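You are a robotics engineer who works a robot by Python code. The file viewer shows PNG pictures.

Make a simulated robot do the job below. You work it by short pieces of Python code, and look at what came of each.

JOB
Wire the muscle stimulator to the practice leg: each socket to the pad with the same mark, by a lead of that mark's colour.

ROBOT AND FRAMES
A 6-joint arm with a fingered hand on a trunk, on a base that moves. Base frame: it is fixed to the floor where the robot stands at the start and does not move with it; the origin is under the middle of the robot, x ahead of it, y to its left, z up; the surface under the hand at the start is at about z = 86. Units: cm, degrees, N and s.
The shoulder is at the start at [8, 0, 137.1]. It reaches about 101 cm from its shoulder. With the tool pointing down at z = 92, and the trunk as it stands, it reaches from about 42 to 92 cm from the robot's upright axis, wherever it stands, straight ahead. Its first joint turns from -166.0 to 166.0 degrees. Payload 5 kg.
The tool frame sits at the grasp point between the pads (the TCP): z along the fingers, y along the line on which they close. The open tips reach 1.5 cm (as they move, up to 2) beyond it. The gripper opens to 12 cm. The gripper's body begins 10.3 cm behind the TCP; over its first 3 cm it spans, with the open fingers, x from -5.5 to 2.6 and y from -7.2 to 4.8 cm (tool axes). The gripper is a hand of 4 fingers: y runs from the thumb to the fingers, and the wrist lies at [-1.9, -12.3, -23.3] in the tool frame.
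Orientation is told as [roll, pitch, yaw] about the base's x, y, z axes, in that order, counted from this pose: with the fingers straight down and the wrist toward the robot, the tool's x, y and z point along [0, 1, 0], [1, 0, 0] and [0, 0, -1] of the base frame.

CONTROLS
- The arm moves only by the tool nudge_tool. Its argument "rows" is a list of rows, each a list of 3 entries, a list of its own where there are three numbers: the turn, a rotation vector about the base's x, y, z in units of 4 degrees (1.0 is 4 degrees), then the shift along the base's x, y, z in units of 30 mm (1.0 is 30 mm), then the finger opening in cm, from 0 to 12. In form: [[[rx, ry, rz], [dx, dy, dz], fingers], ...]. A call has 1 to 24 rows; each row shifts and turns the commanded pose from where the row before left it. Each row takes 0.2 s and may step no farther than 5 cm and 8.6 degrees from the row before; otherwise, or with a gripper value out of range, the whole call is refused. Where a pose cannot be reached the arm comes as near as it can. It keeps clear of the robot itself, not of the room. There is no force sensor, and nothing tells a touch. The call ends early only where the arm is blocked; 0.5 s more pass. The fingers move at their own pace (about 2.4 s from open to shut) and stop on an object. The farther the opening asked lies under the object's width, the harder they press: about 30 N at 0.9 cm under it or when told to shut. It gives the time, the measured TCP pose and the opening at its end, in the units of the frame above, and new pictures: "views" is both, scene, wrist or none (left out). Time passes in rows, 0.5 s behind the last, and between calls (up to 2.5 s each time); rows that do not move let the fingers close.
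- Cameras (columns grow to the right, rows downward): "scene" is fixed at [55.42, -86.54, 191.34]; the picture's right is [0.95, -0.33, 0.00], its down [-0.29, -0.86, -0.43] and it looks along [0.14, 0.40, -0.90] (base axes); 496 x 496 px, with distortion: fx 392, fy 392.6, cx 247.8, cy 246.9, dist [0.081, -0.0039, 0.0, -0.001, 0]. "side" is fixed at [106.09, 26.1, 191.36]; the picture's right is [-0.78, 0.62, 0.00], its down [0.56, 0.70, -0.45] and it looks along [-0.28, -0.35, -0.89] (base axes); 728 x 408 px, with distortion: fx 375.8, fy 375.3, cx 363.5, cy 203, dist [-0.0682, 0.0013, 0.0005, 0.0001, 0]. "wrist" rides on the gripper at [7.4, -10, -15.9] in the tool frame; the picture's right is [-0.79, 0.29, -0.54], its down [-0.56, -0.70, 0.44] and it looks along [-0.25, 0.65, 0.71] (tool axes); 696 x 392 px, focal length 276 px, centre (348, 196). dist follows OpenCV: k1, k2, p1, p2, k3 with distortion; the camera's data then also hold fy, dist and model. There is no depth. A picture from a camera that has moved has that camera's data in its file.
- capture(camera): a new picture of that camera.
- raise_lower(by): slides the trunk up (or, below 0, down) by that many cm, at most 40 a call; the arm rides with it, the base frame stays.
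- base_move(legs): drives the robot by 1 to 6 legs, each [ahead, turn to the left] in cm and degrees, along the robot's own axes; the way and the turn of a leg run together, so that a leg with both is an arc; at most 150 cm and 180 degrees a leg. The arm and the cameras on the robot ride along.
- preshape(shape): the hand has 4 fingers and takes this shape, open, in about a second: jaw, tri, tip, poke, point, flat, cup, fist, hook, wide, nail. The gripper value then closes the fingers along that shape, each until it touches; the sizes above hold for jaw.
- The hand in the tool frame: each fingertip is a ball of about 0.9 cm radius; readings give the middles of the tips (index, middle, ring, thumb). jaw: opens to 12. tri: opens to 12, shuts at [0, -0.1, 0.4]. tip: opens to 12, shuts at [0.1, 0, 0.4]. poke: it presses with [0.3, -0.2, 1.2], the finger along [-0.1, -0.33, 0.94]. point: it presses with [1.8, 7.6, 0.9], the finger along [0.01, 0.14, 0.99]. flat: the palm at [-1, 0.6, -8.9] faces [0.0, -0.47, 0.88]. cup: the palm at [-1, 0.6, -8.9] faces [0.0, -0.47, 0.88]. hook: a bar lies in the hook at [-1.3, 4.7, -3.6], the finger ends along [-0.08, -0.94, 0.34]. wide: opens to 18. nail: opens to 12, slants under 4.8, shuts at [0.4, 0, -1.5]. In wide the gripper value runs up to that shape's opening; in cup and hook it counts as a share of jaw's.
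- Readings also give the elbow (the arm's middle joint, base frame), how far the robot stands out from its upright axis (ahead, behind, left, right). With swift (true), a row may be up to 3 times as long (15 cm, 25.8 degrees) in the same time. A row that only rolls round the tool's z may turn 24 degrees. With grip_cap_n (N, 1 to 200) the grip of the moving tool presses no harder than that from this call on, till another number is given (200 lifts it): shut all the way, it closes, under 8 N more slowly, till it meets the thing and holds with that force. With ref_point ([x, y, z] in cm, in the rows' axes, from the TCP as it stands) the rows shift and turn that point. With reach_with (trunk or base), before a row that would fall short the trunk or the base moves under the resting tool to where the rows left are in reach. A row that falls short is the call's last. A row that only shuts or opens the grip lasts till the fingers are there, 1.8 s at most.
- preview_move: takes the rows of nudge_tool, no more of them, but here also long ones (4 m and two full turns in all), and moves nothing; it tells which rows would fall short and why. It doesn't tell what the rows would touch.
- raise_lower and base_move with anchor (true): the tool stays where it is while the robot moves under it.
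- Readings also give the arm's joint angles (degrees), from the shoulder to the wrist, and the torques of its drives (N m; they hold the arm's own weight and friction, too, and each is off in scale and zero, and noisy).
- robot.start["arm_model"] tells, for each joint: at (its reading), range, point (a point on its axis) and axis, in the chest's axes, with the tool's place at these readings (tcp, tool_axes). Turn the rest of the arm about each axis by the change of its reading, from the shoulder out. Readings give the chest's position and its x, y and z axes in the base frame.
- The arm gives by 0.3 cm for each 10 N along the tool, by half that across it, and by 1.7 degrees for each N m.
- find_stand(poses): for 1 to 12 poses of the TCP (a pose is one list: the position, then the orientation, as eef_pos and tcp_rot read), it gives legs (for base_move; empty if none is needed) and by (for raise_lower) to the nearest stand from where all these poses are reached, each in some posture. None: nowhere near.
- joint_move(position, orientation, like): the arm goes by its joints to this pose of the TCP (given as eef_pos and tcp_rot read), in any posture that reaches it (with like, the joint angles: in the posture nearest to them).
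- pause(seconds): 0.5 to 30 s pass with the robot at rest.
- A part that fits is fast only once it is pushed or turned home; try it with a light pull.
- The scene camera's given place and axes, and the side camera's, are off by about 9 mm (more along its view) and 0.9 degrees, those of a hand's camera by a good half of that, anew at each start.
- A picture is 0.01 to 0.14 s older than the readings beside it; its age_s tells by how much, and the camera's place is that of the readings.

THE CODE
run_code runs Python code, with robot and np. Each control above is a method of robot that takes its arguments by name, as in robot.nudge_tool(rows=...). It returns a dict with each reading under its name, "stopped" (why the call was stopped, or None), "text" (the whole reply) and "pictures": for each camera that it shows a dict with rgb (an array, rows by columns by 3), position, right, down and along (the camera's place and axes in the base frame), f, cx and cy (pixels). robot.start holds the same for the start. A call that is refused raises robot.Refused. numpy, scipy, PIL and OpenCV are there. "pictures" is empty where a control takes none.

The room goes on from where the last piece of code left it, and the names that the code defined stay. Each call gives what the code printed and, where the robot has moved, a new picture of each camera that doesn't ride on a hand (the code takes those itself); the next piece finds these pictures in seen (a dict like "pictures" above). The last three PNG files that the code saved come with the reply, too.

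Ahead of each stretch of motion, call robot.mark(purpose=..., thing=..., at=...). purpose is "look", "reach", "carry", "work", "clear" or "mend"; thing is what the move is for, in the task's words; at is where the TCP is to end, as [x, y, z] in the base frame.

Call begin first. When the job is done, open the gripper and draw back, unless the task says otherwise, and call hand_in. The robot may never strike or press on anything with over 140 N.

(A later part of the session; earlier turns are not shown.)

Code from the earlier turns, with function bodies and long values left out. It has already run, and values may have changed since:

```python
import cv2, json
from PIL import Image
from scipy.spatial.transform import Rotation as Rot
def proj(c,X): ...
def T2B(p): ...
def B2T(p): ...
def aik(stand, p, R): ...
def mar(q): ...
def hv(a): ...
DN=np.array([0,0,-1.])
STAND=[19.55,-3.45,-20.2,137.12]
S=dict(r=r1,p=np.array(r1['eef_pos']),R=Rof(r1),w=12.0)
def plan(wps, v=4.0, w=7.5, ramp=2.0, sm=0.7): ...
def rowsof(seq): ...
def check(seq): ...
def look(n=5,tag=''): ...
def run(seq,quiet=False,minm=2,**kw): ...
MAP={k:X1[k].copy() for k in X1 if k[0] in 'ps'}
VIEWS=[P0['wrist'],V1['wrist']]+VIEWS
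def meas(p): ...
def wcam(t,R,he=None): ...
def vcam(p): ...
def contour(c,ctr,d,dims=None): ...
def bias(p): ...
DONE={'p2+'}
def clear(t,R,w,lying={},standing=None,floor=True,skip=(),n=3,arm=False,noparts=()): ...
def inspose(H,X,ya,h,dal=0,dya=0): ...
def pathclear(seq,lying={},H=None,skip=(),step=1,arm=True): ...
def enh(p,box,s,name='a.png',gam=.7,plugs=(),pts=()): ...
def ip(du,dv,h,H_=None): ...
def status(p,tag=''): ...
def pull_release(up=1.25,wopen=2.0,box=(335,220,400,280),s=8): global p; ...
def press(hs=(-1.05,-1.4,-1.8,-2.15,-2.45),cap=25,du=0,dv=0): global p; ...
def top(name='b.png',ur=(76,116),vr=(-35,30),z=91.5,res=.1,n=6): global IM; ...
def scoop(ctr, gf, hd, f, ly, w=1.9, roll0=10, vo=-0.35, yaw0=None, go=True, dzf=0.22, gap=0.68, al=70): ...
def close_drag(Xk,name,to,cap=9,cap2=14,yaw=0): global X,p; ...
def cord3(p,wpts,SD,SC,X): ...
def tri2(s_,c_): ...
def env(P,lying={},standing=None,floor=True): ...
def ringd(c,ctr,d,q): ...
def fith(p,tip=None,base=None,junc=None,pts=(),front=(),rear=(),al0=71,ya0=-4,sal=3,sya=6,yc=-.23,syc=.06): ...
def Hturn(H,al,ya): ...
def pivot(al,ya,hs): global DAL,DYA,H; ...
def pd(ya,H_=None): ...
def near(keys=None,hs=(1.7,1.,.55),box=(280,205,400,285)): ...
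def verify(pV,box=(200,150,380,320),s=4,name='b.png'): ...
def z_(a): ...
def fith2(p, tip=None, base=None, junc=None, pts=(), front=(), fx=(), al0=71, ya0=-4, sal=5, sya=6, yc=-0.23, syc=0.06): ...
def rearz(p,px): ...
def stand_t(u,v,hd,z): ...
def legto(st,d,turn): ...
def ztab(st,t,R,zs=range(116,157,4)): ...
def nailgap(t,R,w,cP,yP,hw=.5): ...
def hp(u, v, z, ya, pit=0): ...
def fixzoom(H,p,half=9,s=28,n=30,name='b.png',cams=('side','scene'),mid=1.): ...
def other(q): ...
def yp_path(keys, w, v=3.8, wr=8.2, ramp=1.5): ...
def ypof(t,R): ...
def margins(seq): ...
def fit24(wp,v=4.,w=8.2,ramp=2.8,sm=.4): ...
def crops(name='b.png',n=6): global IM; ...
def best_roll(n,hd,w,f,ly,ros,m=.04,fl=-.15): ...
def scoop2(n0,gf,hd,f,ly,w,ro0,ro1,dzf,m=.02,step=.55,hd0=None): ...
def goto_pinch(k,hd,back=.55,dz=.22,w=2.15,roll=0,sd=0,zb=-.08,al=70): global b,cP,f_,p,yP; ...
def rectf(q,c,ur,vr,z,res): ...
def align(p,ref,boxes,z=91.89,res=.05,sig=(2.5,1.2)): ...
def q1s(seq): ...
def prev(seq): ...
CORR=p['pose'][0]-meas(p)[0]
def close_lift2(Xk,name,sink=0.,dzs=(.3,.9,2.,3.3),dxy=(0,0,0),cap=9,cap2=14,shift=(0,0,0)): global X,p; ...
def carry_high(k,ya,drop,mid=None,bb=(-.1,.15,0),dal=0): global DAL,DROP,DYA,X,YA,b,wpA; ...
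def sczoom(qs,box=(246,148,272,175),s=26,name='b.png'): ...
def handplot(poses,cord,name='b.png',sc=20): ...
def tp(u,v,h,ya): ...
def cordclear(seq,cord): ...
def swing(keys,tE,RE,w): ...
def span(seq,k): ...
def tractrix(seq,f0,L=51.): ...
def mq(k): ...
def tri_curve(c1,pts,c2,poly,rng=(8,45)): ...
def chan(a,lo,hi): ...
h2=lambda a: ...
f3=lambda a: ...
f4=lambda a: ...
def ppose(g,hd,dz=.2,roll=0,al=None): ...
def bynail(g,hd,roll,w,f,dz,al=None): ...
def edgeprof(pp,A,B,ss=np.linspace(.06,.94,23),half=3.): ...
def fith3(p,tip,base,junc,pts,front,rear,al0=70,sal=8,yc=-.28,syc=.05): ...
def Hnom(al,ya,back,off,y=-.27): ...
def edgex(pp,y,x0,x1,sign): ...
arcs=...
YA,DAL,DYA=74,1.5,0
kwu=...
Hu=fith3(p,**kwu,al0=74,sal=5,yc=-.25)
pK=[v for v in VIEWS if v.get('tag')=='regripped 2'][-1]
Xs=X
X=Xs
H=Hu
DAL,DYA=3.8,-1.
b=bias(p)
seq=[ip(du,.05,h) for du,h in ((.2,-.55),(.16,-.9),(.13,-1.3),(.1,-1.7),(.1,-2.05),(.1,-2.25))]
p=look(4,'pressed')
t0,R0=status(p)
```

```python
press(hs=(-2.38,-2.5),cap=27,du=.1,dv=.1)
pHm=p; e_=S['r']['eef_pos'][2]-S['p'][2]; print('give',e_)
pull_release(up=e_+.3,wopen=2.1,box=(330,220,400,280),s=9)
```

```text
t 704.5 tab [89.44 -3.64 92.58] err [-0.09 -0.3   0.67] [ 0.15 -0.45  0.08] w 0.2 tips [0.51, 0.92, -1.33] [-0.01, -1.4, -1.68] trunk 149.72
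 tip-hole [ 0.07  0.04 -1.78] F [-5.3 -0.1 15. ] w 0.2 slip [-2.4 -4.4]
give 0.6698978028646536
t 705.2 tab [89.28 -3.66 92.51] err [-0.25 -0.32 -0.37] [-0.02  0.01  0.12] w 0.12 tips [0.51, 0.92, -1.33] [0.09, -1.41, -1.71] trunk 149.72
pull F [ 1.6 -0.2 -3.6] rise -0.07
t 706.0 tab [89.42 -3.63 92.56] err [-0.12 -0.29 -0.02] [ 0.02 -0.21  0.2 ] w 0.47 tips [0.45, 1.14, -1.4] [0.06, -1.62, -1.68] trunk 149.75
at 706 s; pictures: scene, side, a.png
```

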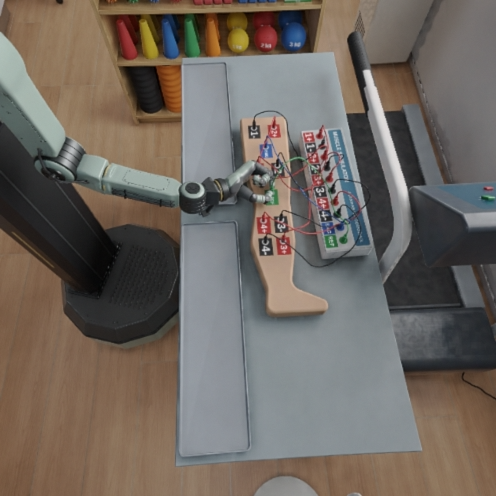

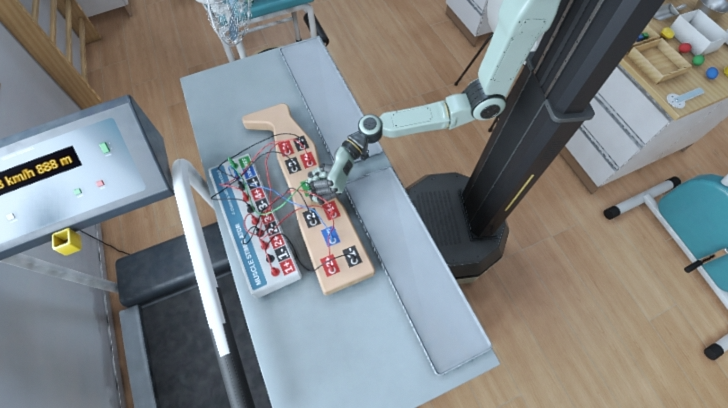

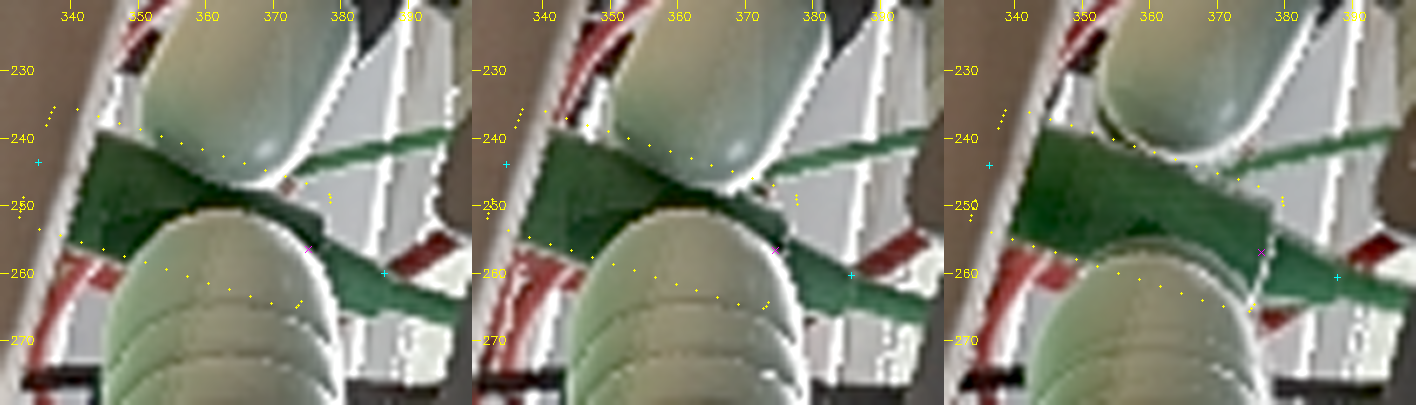

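```python
DONE.add('pREF')
p0=S['p'].copy(); R=S['R']; bk=-hv(YA-90)
tE,RE=hp(80,-3,101,73,8)
seq=[(p0,R,2.1)]*2+plan([(p0+bk*1.7+[0,0,.8],R,2.1,.45),(p0+bk*3.3+[0,0,3],R,2.3,.8),(tE,RE,3.5)],v=3.6,ramp=1.5,sm=.4)
print(check(seq),q1s(seq),[clear(a,R_,w,{},n=2) for a,R_,w in seq[1:]])
print({k:cordclear(seq,[T2B(x) for x in v]) for k,v in arcs.items()})
pv=prev(seq); print(pv[:30])
t2,R2=hp(70,-3,114,75,15); print(aik(STAND,t2,R2),mar(aik(STAND,t2,R2)))
```

```text
(8, 'margin', np.float64(15.2), 'min|q6|', 38, 'maxstep', 11) [-4, -4, -5, -7, -9, -12, -14, -14] [[(0.02, 'pREF', 'th1'), (0.67, 'leg', 'th1')], [(0.13, 'pREF', 'th1'), (0.87, 'leg', 'th1')], [(0.78, 'pREF', 'th1'), (1.55, 'leg', 'th1')], [(2.39, 'p1+', 'idx2'), (2.69, 'pREF', 'th1')], [(4.96, 'p1+', 'idx2'), (5.49, 'pREF', 'idx1')], [(7.27, 'p1+', 'idx2'), (7.84, 'pREF', 'idx1')], [(8.2, 'p1+', 'idx1'), (8.82, 'pREF', 'idx1')]]
{'4+': (5.0, 'th2', 0), '3-': (6.5, 'th1', 0), '1+': (-0.2, 'ring', 0), '2-': (3.6, 'ring', 0)}
every row is in reach
fingerti
[  10.44  -18.13  145.41   49.56  -80.68 -106.  ] 1.5886413545717915
at 706 s; pictures: scene, side
```

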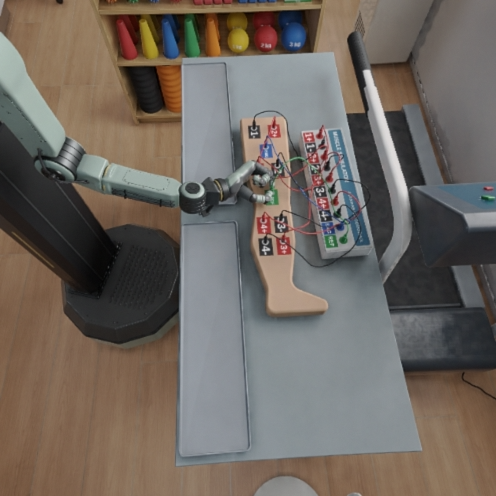

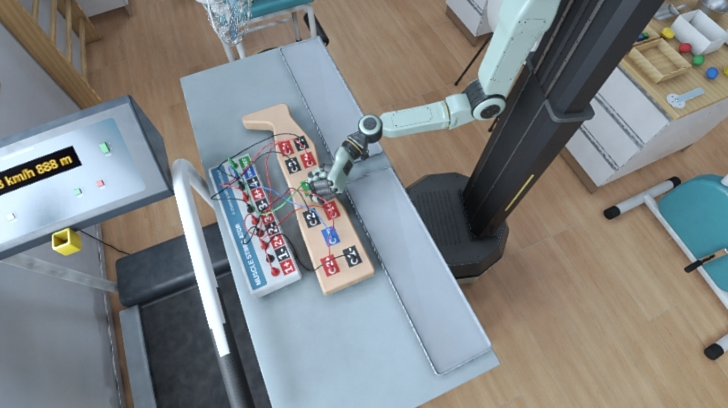

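```python
tE,RE=hp(82.5,-3.2,101,76,12)
seq=[(p0,R,2.1)]*2+plan([(p0+bk*1.7+[0,0,.8],R,2.1,.45),(p0+bk*3.2+[0,0,3],R,2.3,.8),(tE,RE,3.5)],v=3.6,ramp=1.5,sm=.4)
print(check(seq),q1s(seq)); pv=prev(seq); print(pv[:30])
if pv.startswith('every') and min(q1s(seq))>=-12:
    robot.mark(purpose='clear',thing='green plug in pad REF',at=[float(x) for x in tE])
    r=run(seq)
    pV=look(12,'after pREF'); verify(pV,box=(190,130,330,300),s=6,name='a.png')
    Image.fromarray(np.clip(pV['f32'],0,255).astype(np.uint8)).resize((1392,784),Image.LANCZOS).save('c.png')
```

```text
(8, 'margin', np.float64(15.2), 'min|q6|', 38, 'maxstep', 14) [-4, -4, -5, -6, -9, -10, -9, -9]
every row is in reach
fingerti
t 708.4 tab [ 83.98  -3.75 100.48] err [-0.06 -0.26 -0.01] [-0.14 -0.1   0.12] w 3.42 tips [0.32, 2.69, -1.42] [0.34, -2.76, -1.57] trunk 149.75
at 708 s; pictures: scene, side, a.png, c.png
```

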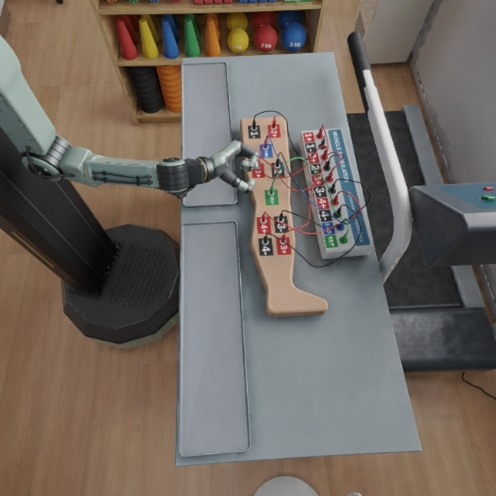

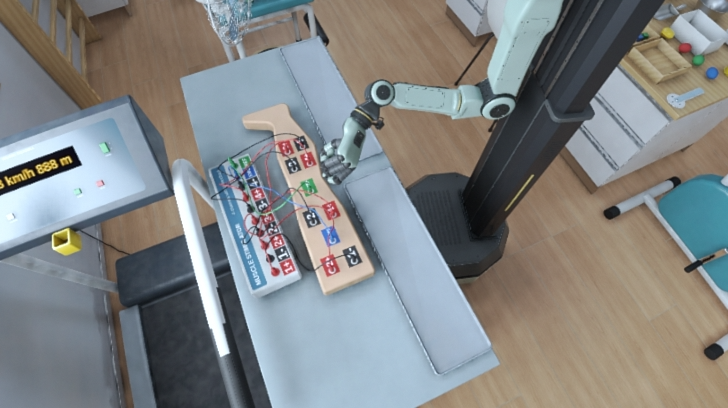

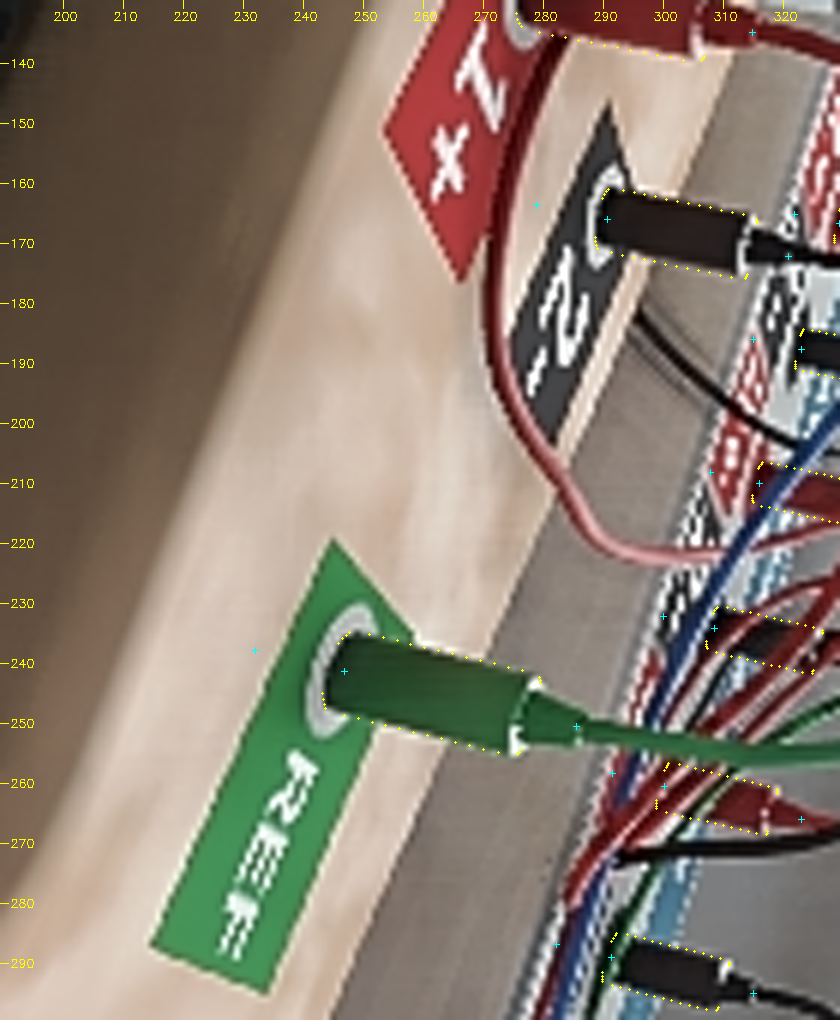

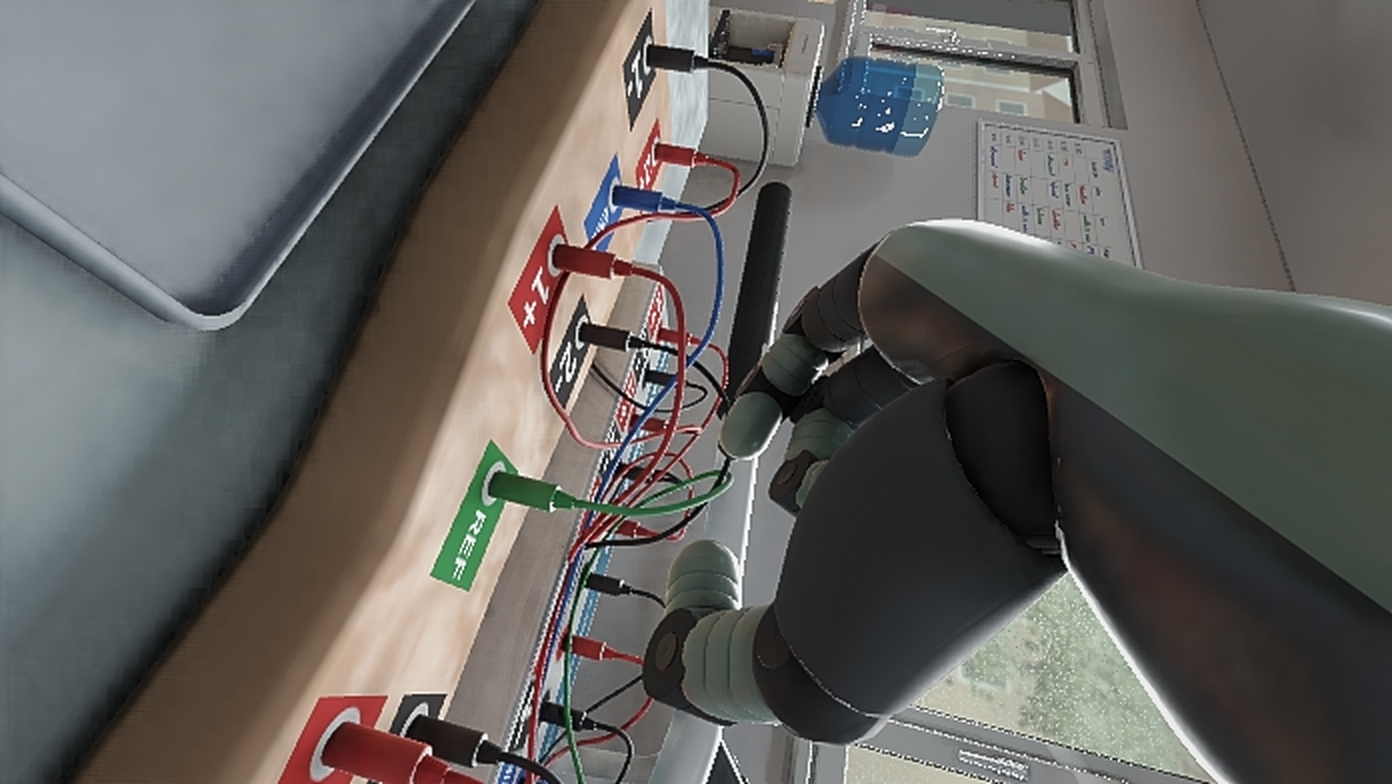

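```python
def sheet(views,name,keys=None,s=7,hw=30,hh=17):
    ims=[]
    for k in sorted(DONE if keys is None else keys):
        best=None
        for v in views:
            c=vcam(v); P=MAP[k]+[0,0,1.6]; d=(P-c['t'])@c['R'][:,2]; u=proj(c,P)[0]
            if d>3 and 20<u[0]<676 and 8<u[1]<384 and (best is None or d<best[0]): best=(d,v,u)
        if best is None: print('unseen',k); continue
        d,v,u=best; sc=18/d; w_,h_=int(38*sc)+4,int(22*sc)+3
        big=cv2.copyMakeBorder(np.clip(v['f32'],0,255).astype(np.uint8),60,60,60,60,cv2.BORDER_CONSTANT); x0,y0=int(u[0])-w_,int(u[1])-h_
        im=big[y0+60:y0+60+2*h_,x0+60:x0+60+2*w_]; im=(255*(im/255.)**.7).astype(np.uint8); f=360/(2*w_)
        im=cv2.resize(im,None,fx=f,fy=f,interpolation=cv2.INTER_CUBIC); im=np.ascontiguousarray(np.pad(im,((0,240),(0,4),(0,0)))[:220,:360])
        for q in contour(vcam(v),MAP[k]+[0,0,1.37],DN)[0]: cv2.circle(im,tuple(np.round((q-[x0,y0]+.5)*f-.5).astype(int).tolist()),1,(255,255,0),-1)
        cv2.putText(im,'%s %.0fcm'%(k,d),(4,18),0,.6,(0,255,255),2); ims.append(im)
    while len(ims)%4: ims.append(ims[0]*0)
    Image.fromarray(np.vstack([np.hstack(ims[i:i+4]) for i in range(0,len(ims),4)])).save(name)
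pV1=[v for v in VIEWS if v.get('tag')=='after sREF'][-1]
sheet([pV],'a.png'); sheet([pV1],'b.png')
```

```text
unseen p3+
unseen p4-
unseen sEMG
unseen sREF
unseen p1+
unseen p1-
unseen p4+
unseen p4-
at 708 s; pictures: a.png, b.png
```

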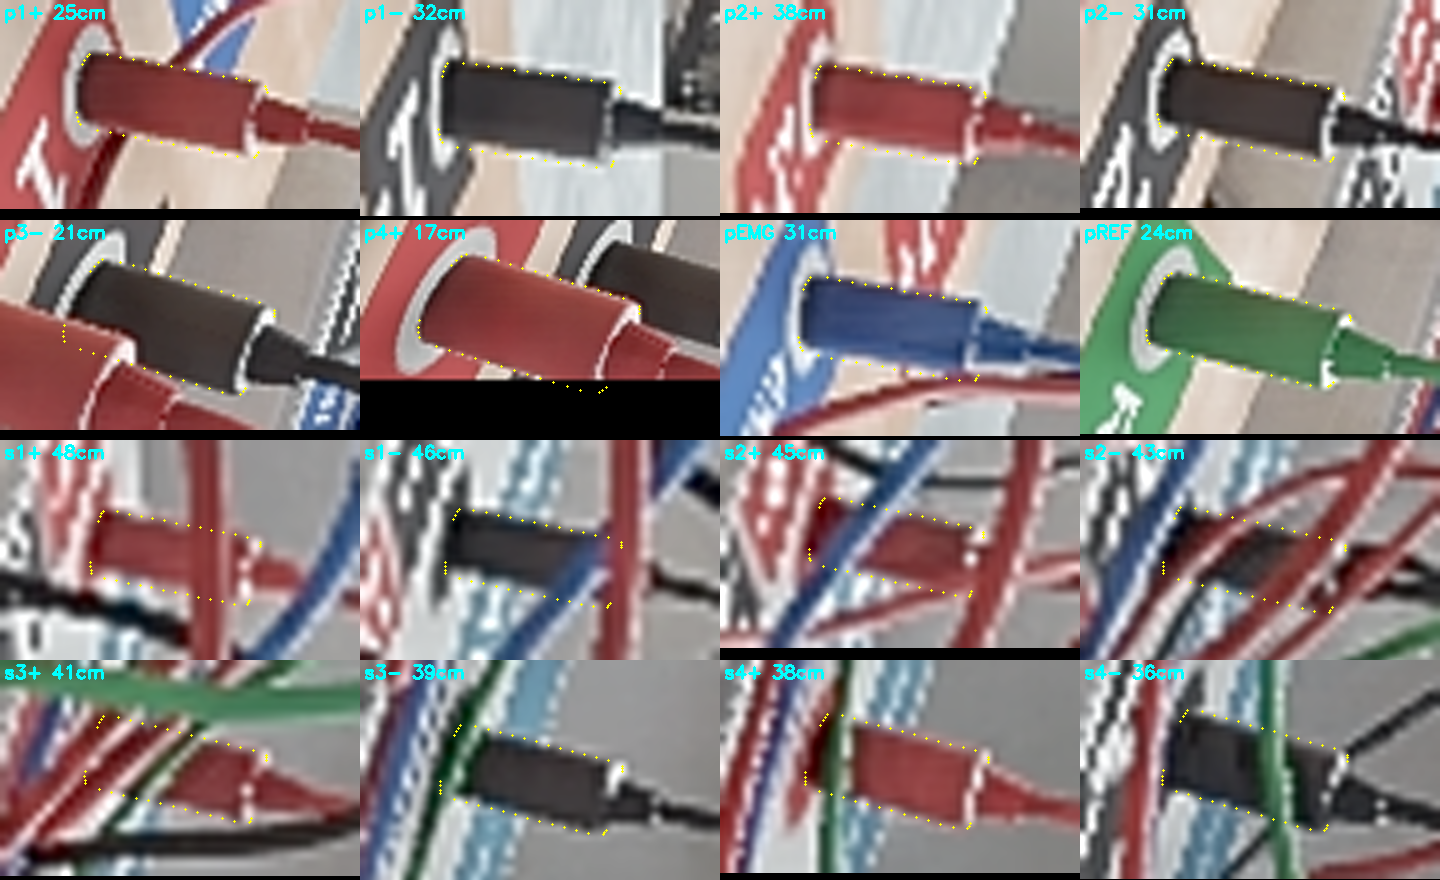

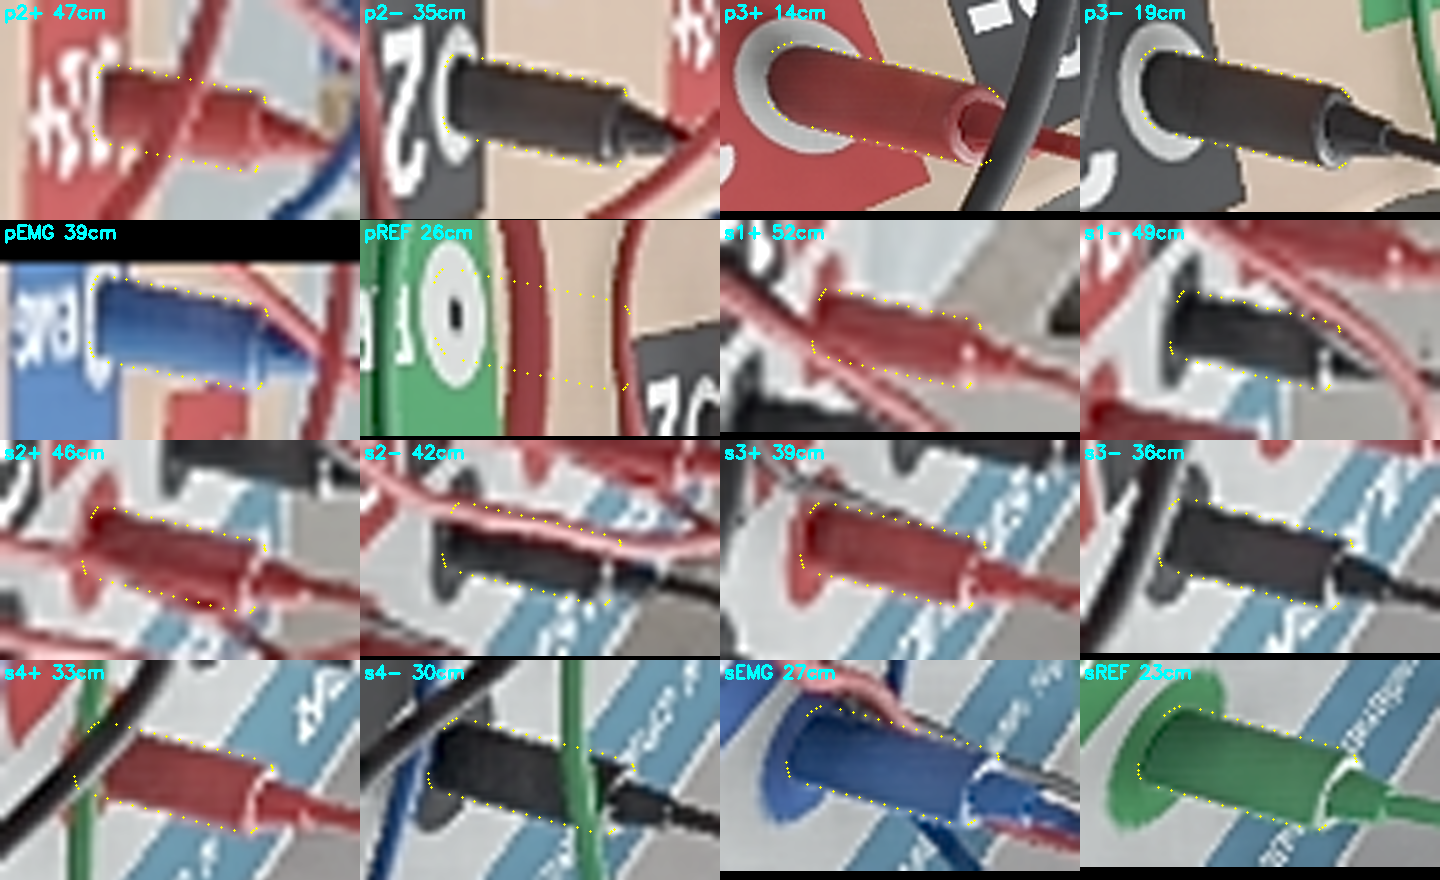

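```python
out=[]
for u in (74,77,80):
  for v in (-6,-11,-16):
    for z in (110,114):
      for ya in (62,70,76):
        for pit in (15,28,40):
            t,R=hp(u,v,z,ya,pit); q=aik(STAND,t,R)
            if q is None or q[1]<-9 or mar(q)<10: continue
            uv=proj(wcam(t,R),np.array([MAP[k] for k in ('p4-','p3+','sREF','pREF')]))
            if (uv[:,1]<375).all() and (uv[:,1]>15).all() and (uv[:,0]>20).all() and (uv[:,0]<320).all(): out.append((round(float(np.linalg.norm(t-S['p']))+np.degrees(Rot.from_matrix(R@S['R'].T).magnitude())*.3,1),u,v,z,ya,pit,round(mar(q)),round(q[1]),uv[0].round().tolist()))
for o in sorted(out)[:14]: print(o)
```

```text
(np.float64(13.0), 80, -11, 110, 76, 15, 23, -2, [94.0, 329.0])
(np.float64(14.0), 77, -11, 110, 76, 15, 20, -6, [125.0, 331.0])
(np.float64(14.2), 80, -11, 110, 70, 15, 21, -5, [108.0, 322.0])
(np.float64(15.2), 77, -11, 110, 70, 15, 17, -8, [138.0, 320.0])
(np.float64(15.5), 74, -11, 110, 76, 15, 17, -9, [149.0, 332.0])
(np.float64(16.2), 80, -11, 114, 76, 15, 19, 1, [51.0, 316.0])
(np.float64(16.7), 80, -16, 110, 76, 15, 28, 2, [132.0, 264.0])
(np.float64(16.7), 80, -11, 110, 62, 15, 18, -7, [125.0, 312.0])
(np.float64(16.7), 80, -11, 110, 76, 28, 22, 5, [146.0, 349.0])
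(np.float64(17.0), 77, -11, 114, 76, 15, 15, -3, [86.0, 319.0])
(np.float64(17.1), 80, -11, 110, 70, 28, 22, 3, [158.0, 343.0])
(np.float64(17.4), 77, -16, 110, 76, 15, 24, -1, [156.0, 272.0])
(np.float64(17.4), 80, -11, 114, 70, 15, 16, -2, [67.0, 310.0])
(np.float64(17.7), 77, -11, 110, 76, 28, 21, 1, [174.0, 350.0])
at 708 s; pictures: none, as the robot has not moved
```

```python
tE,RE=hp(75,-13,112,76,16); tm,Rm=hp(79.5,-6,107,76,14)
seq=plan([(tm,Rm,6.),(tE,RE,12.)],v=3.2,ramp=2,sm=.5)
print(check(seq),q1s(seq),pathclear(seq,{}),{k:cordclear(seq,[T2B(x) for x in v]) for k,v in arcs.items()}); pv=prev(seq); print(pv[:30])
if pv.startswith('every') and min(q1s(seq))>=-11:
    robot.mark(purpose='clear',thing='wired stimulator and practice leg',at=[float(x) for x in tE])
    r=run(seq+[seq[-1]])
    pF=look(12,'final'); t0,R0=meas(pF); pF['pose']=(t0+CORR,R0)
    sheet([pF],'a.png')
    Image.fromarray(np.clip(pF['f32'],0,255).astype(np.uint8)).resize((1392,784),Image.LANCZOS).save('c.png')
    top('b.png',(76,120),(-35,32),91.5,.07,10)
```

```text
(8, 'margin', np.float64(17.0), 'min|q6|', 59, 'maxstep', 6) [-9, -9, -9, -8, -7, -6, -5, -4] ((7.88, 'pREF', 'idx1'), 0) {'4+': (6.8, 'th1', 0), '3-': (10.5, 'th1', 0), '1+': (4.2, 'idx1', 0), '2-': (8.2, 'idx1', 0)}
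every row is in reach
fingerti
t 710.7 tab [ 76.36 -13.6  111.18] err [-0.14 -0.32 -0.21] [-0.13 -0.31  0.08] w 9.68 tips [0.04, 5.72, 0.5] [-0.01, -5.57, 0.34] trunk 149.75
at 711 s; pictures: scene, side, a.png, c.png, b.png
```

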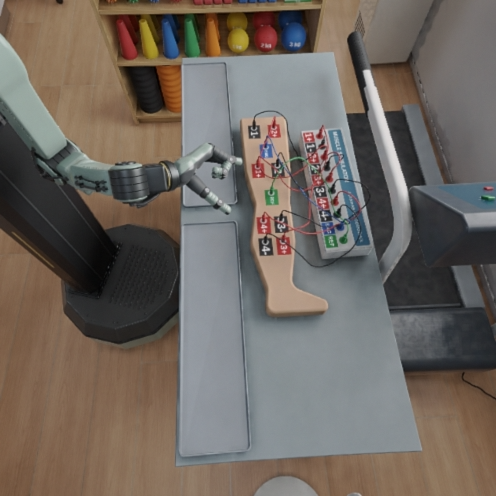

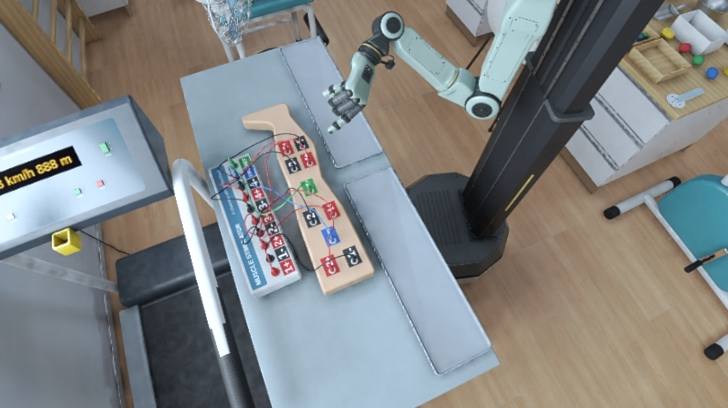

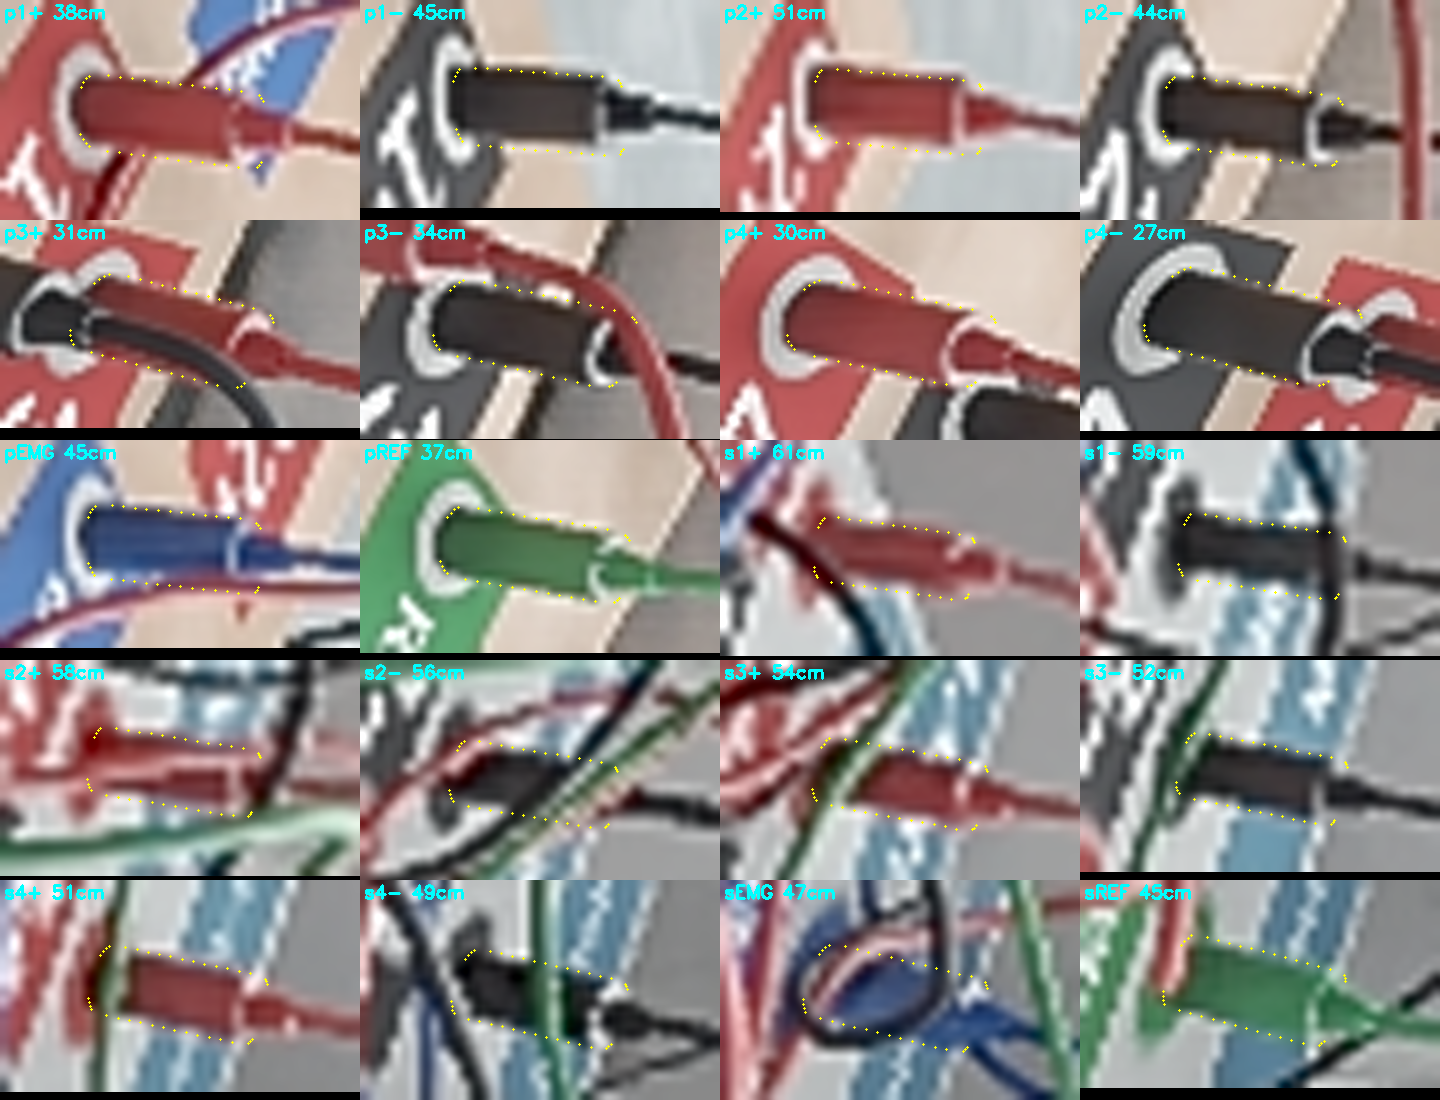

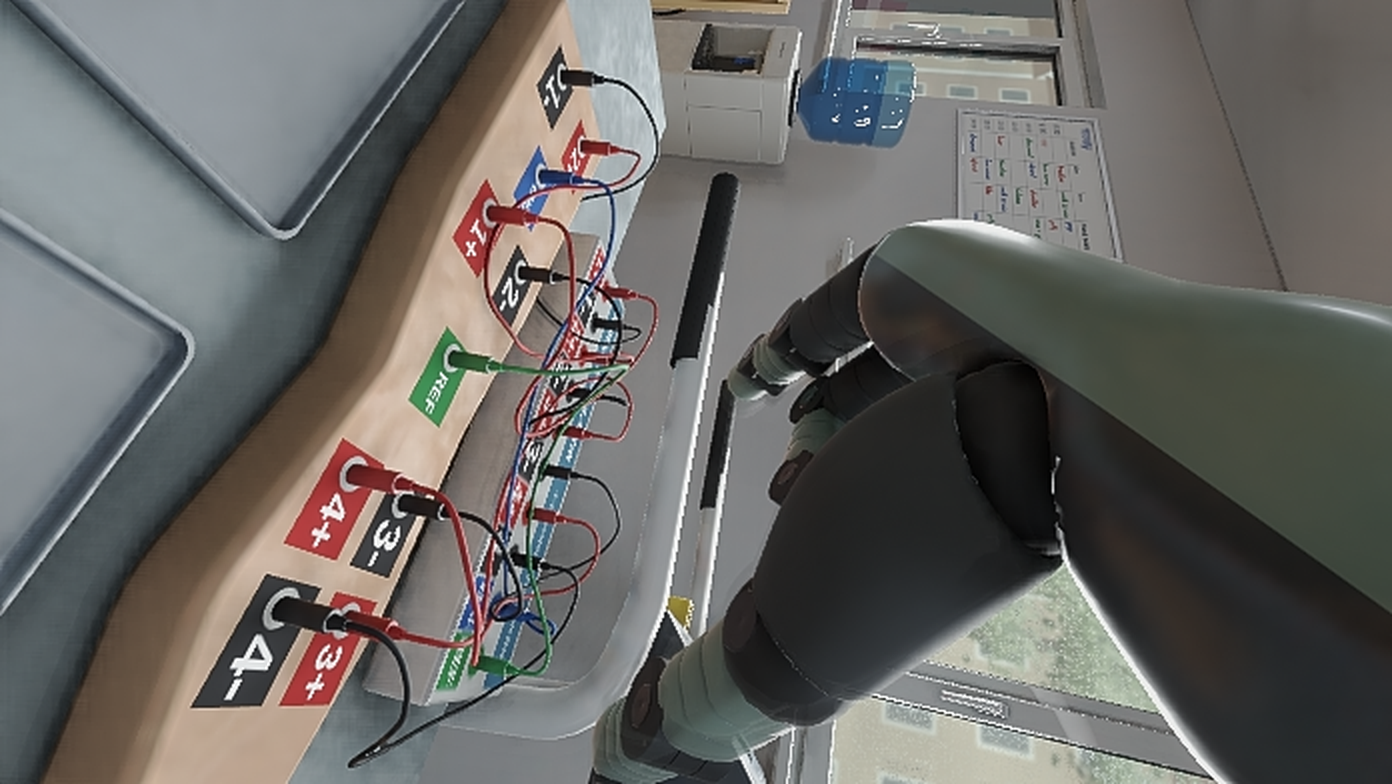

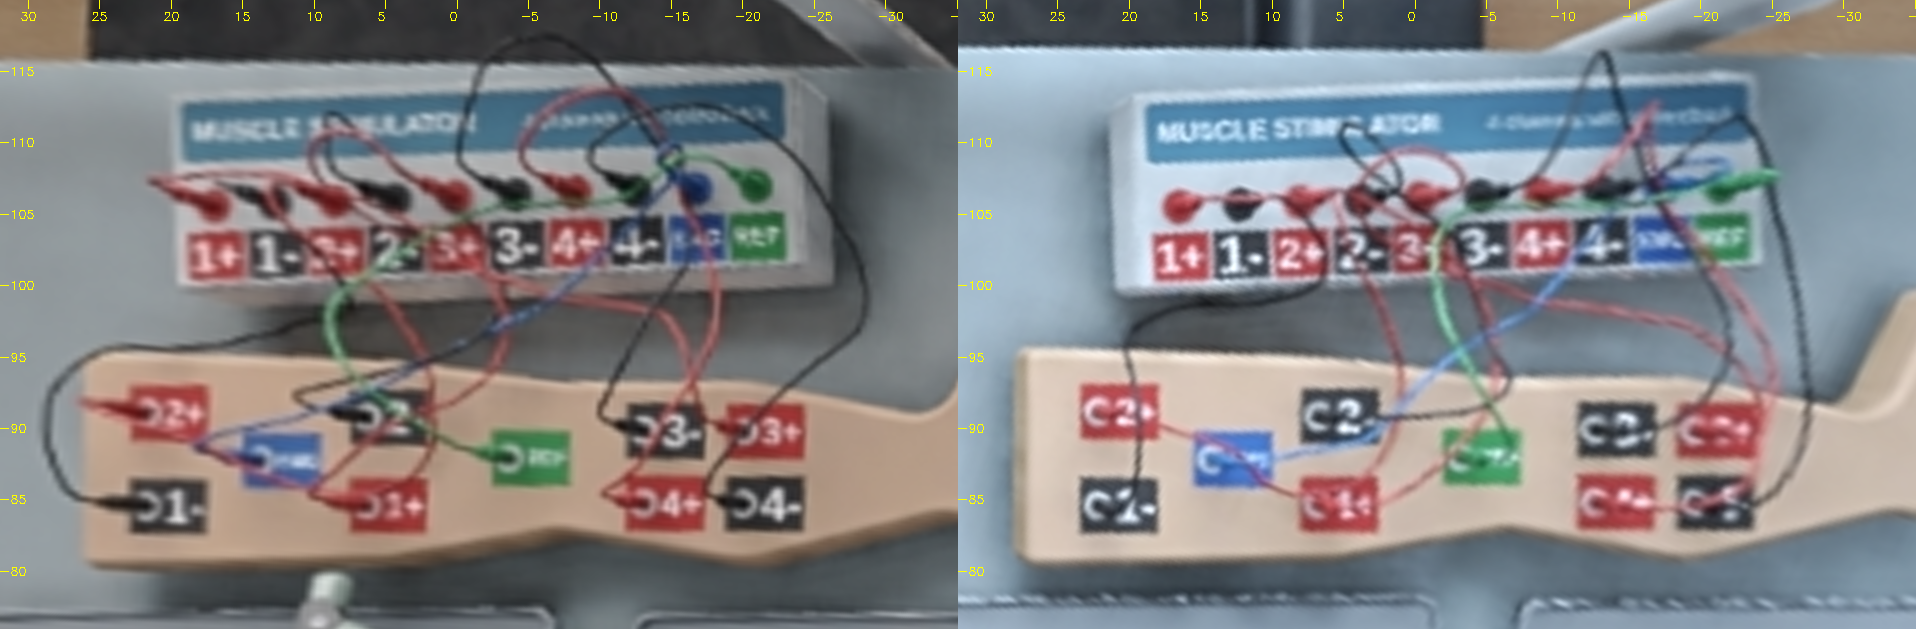

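Request:
hand_in()

```text
Handed in.
```

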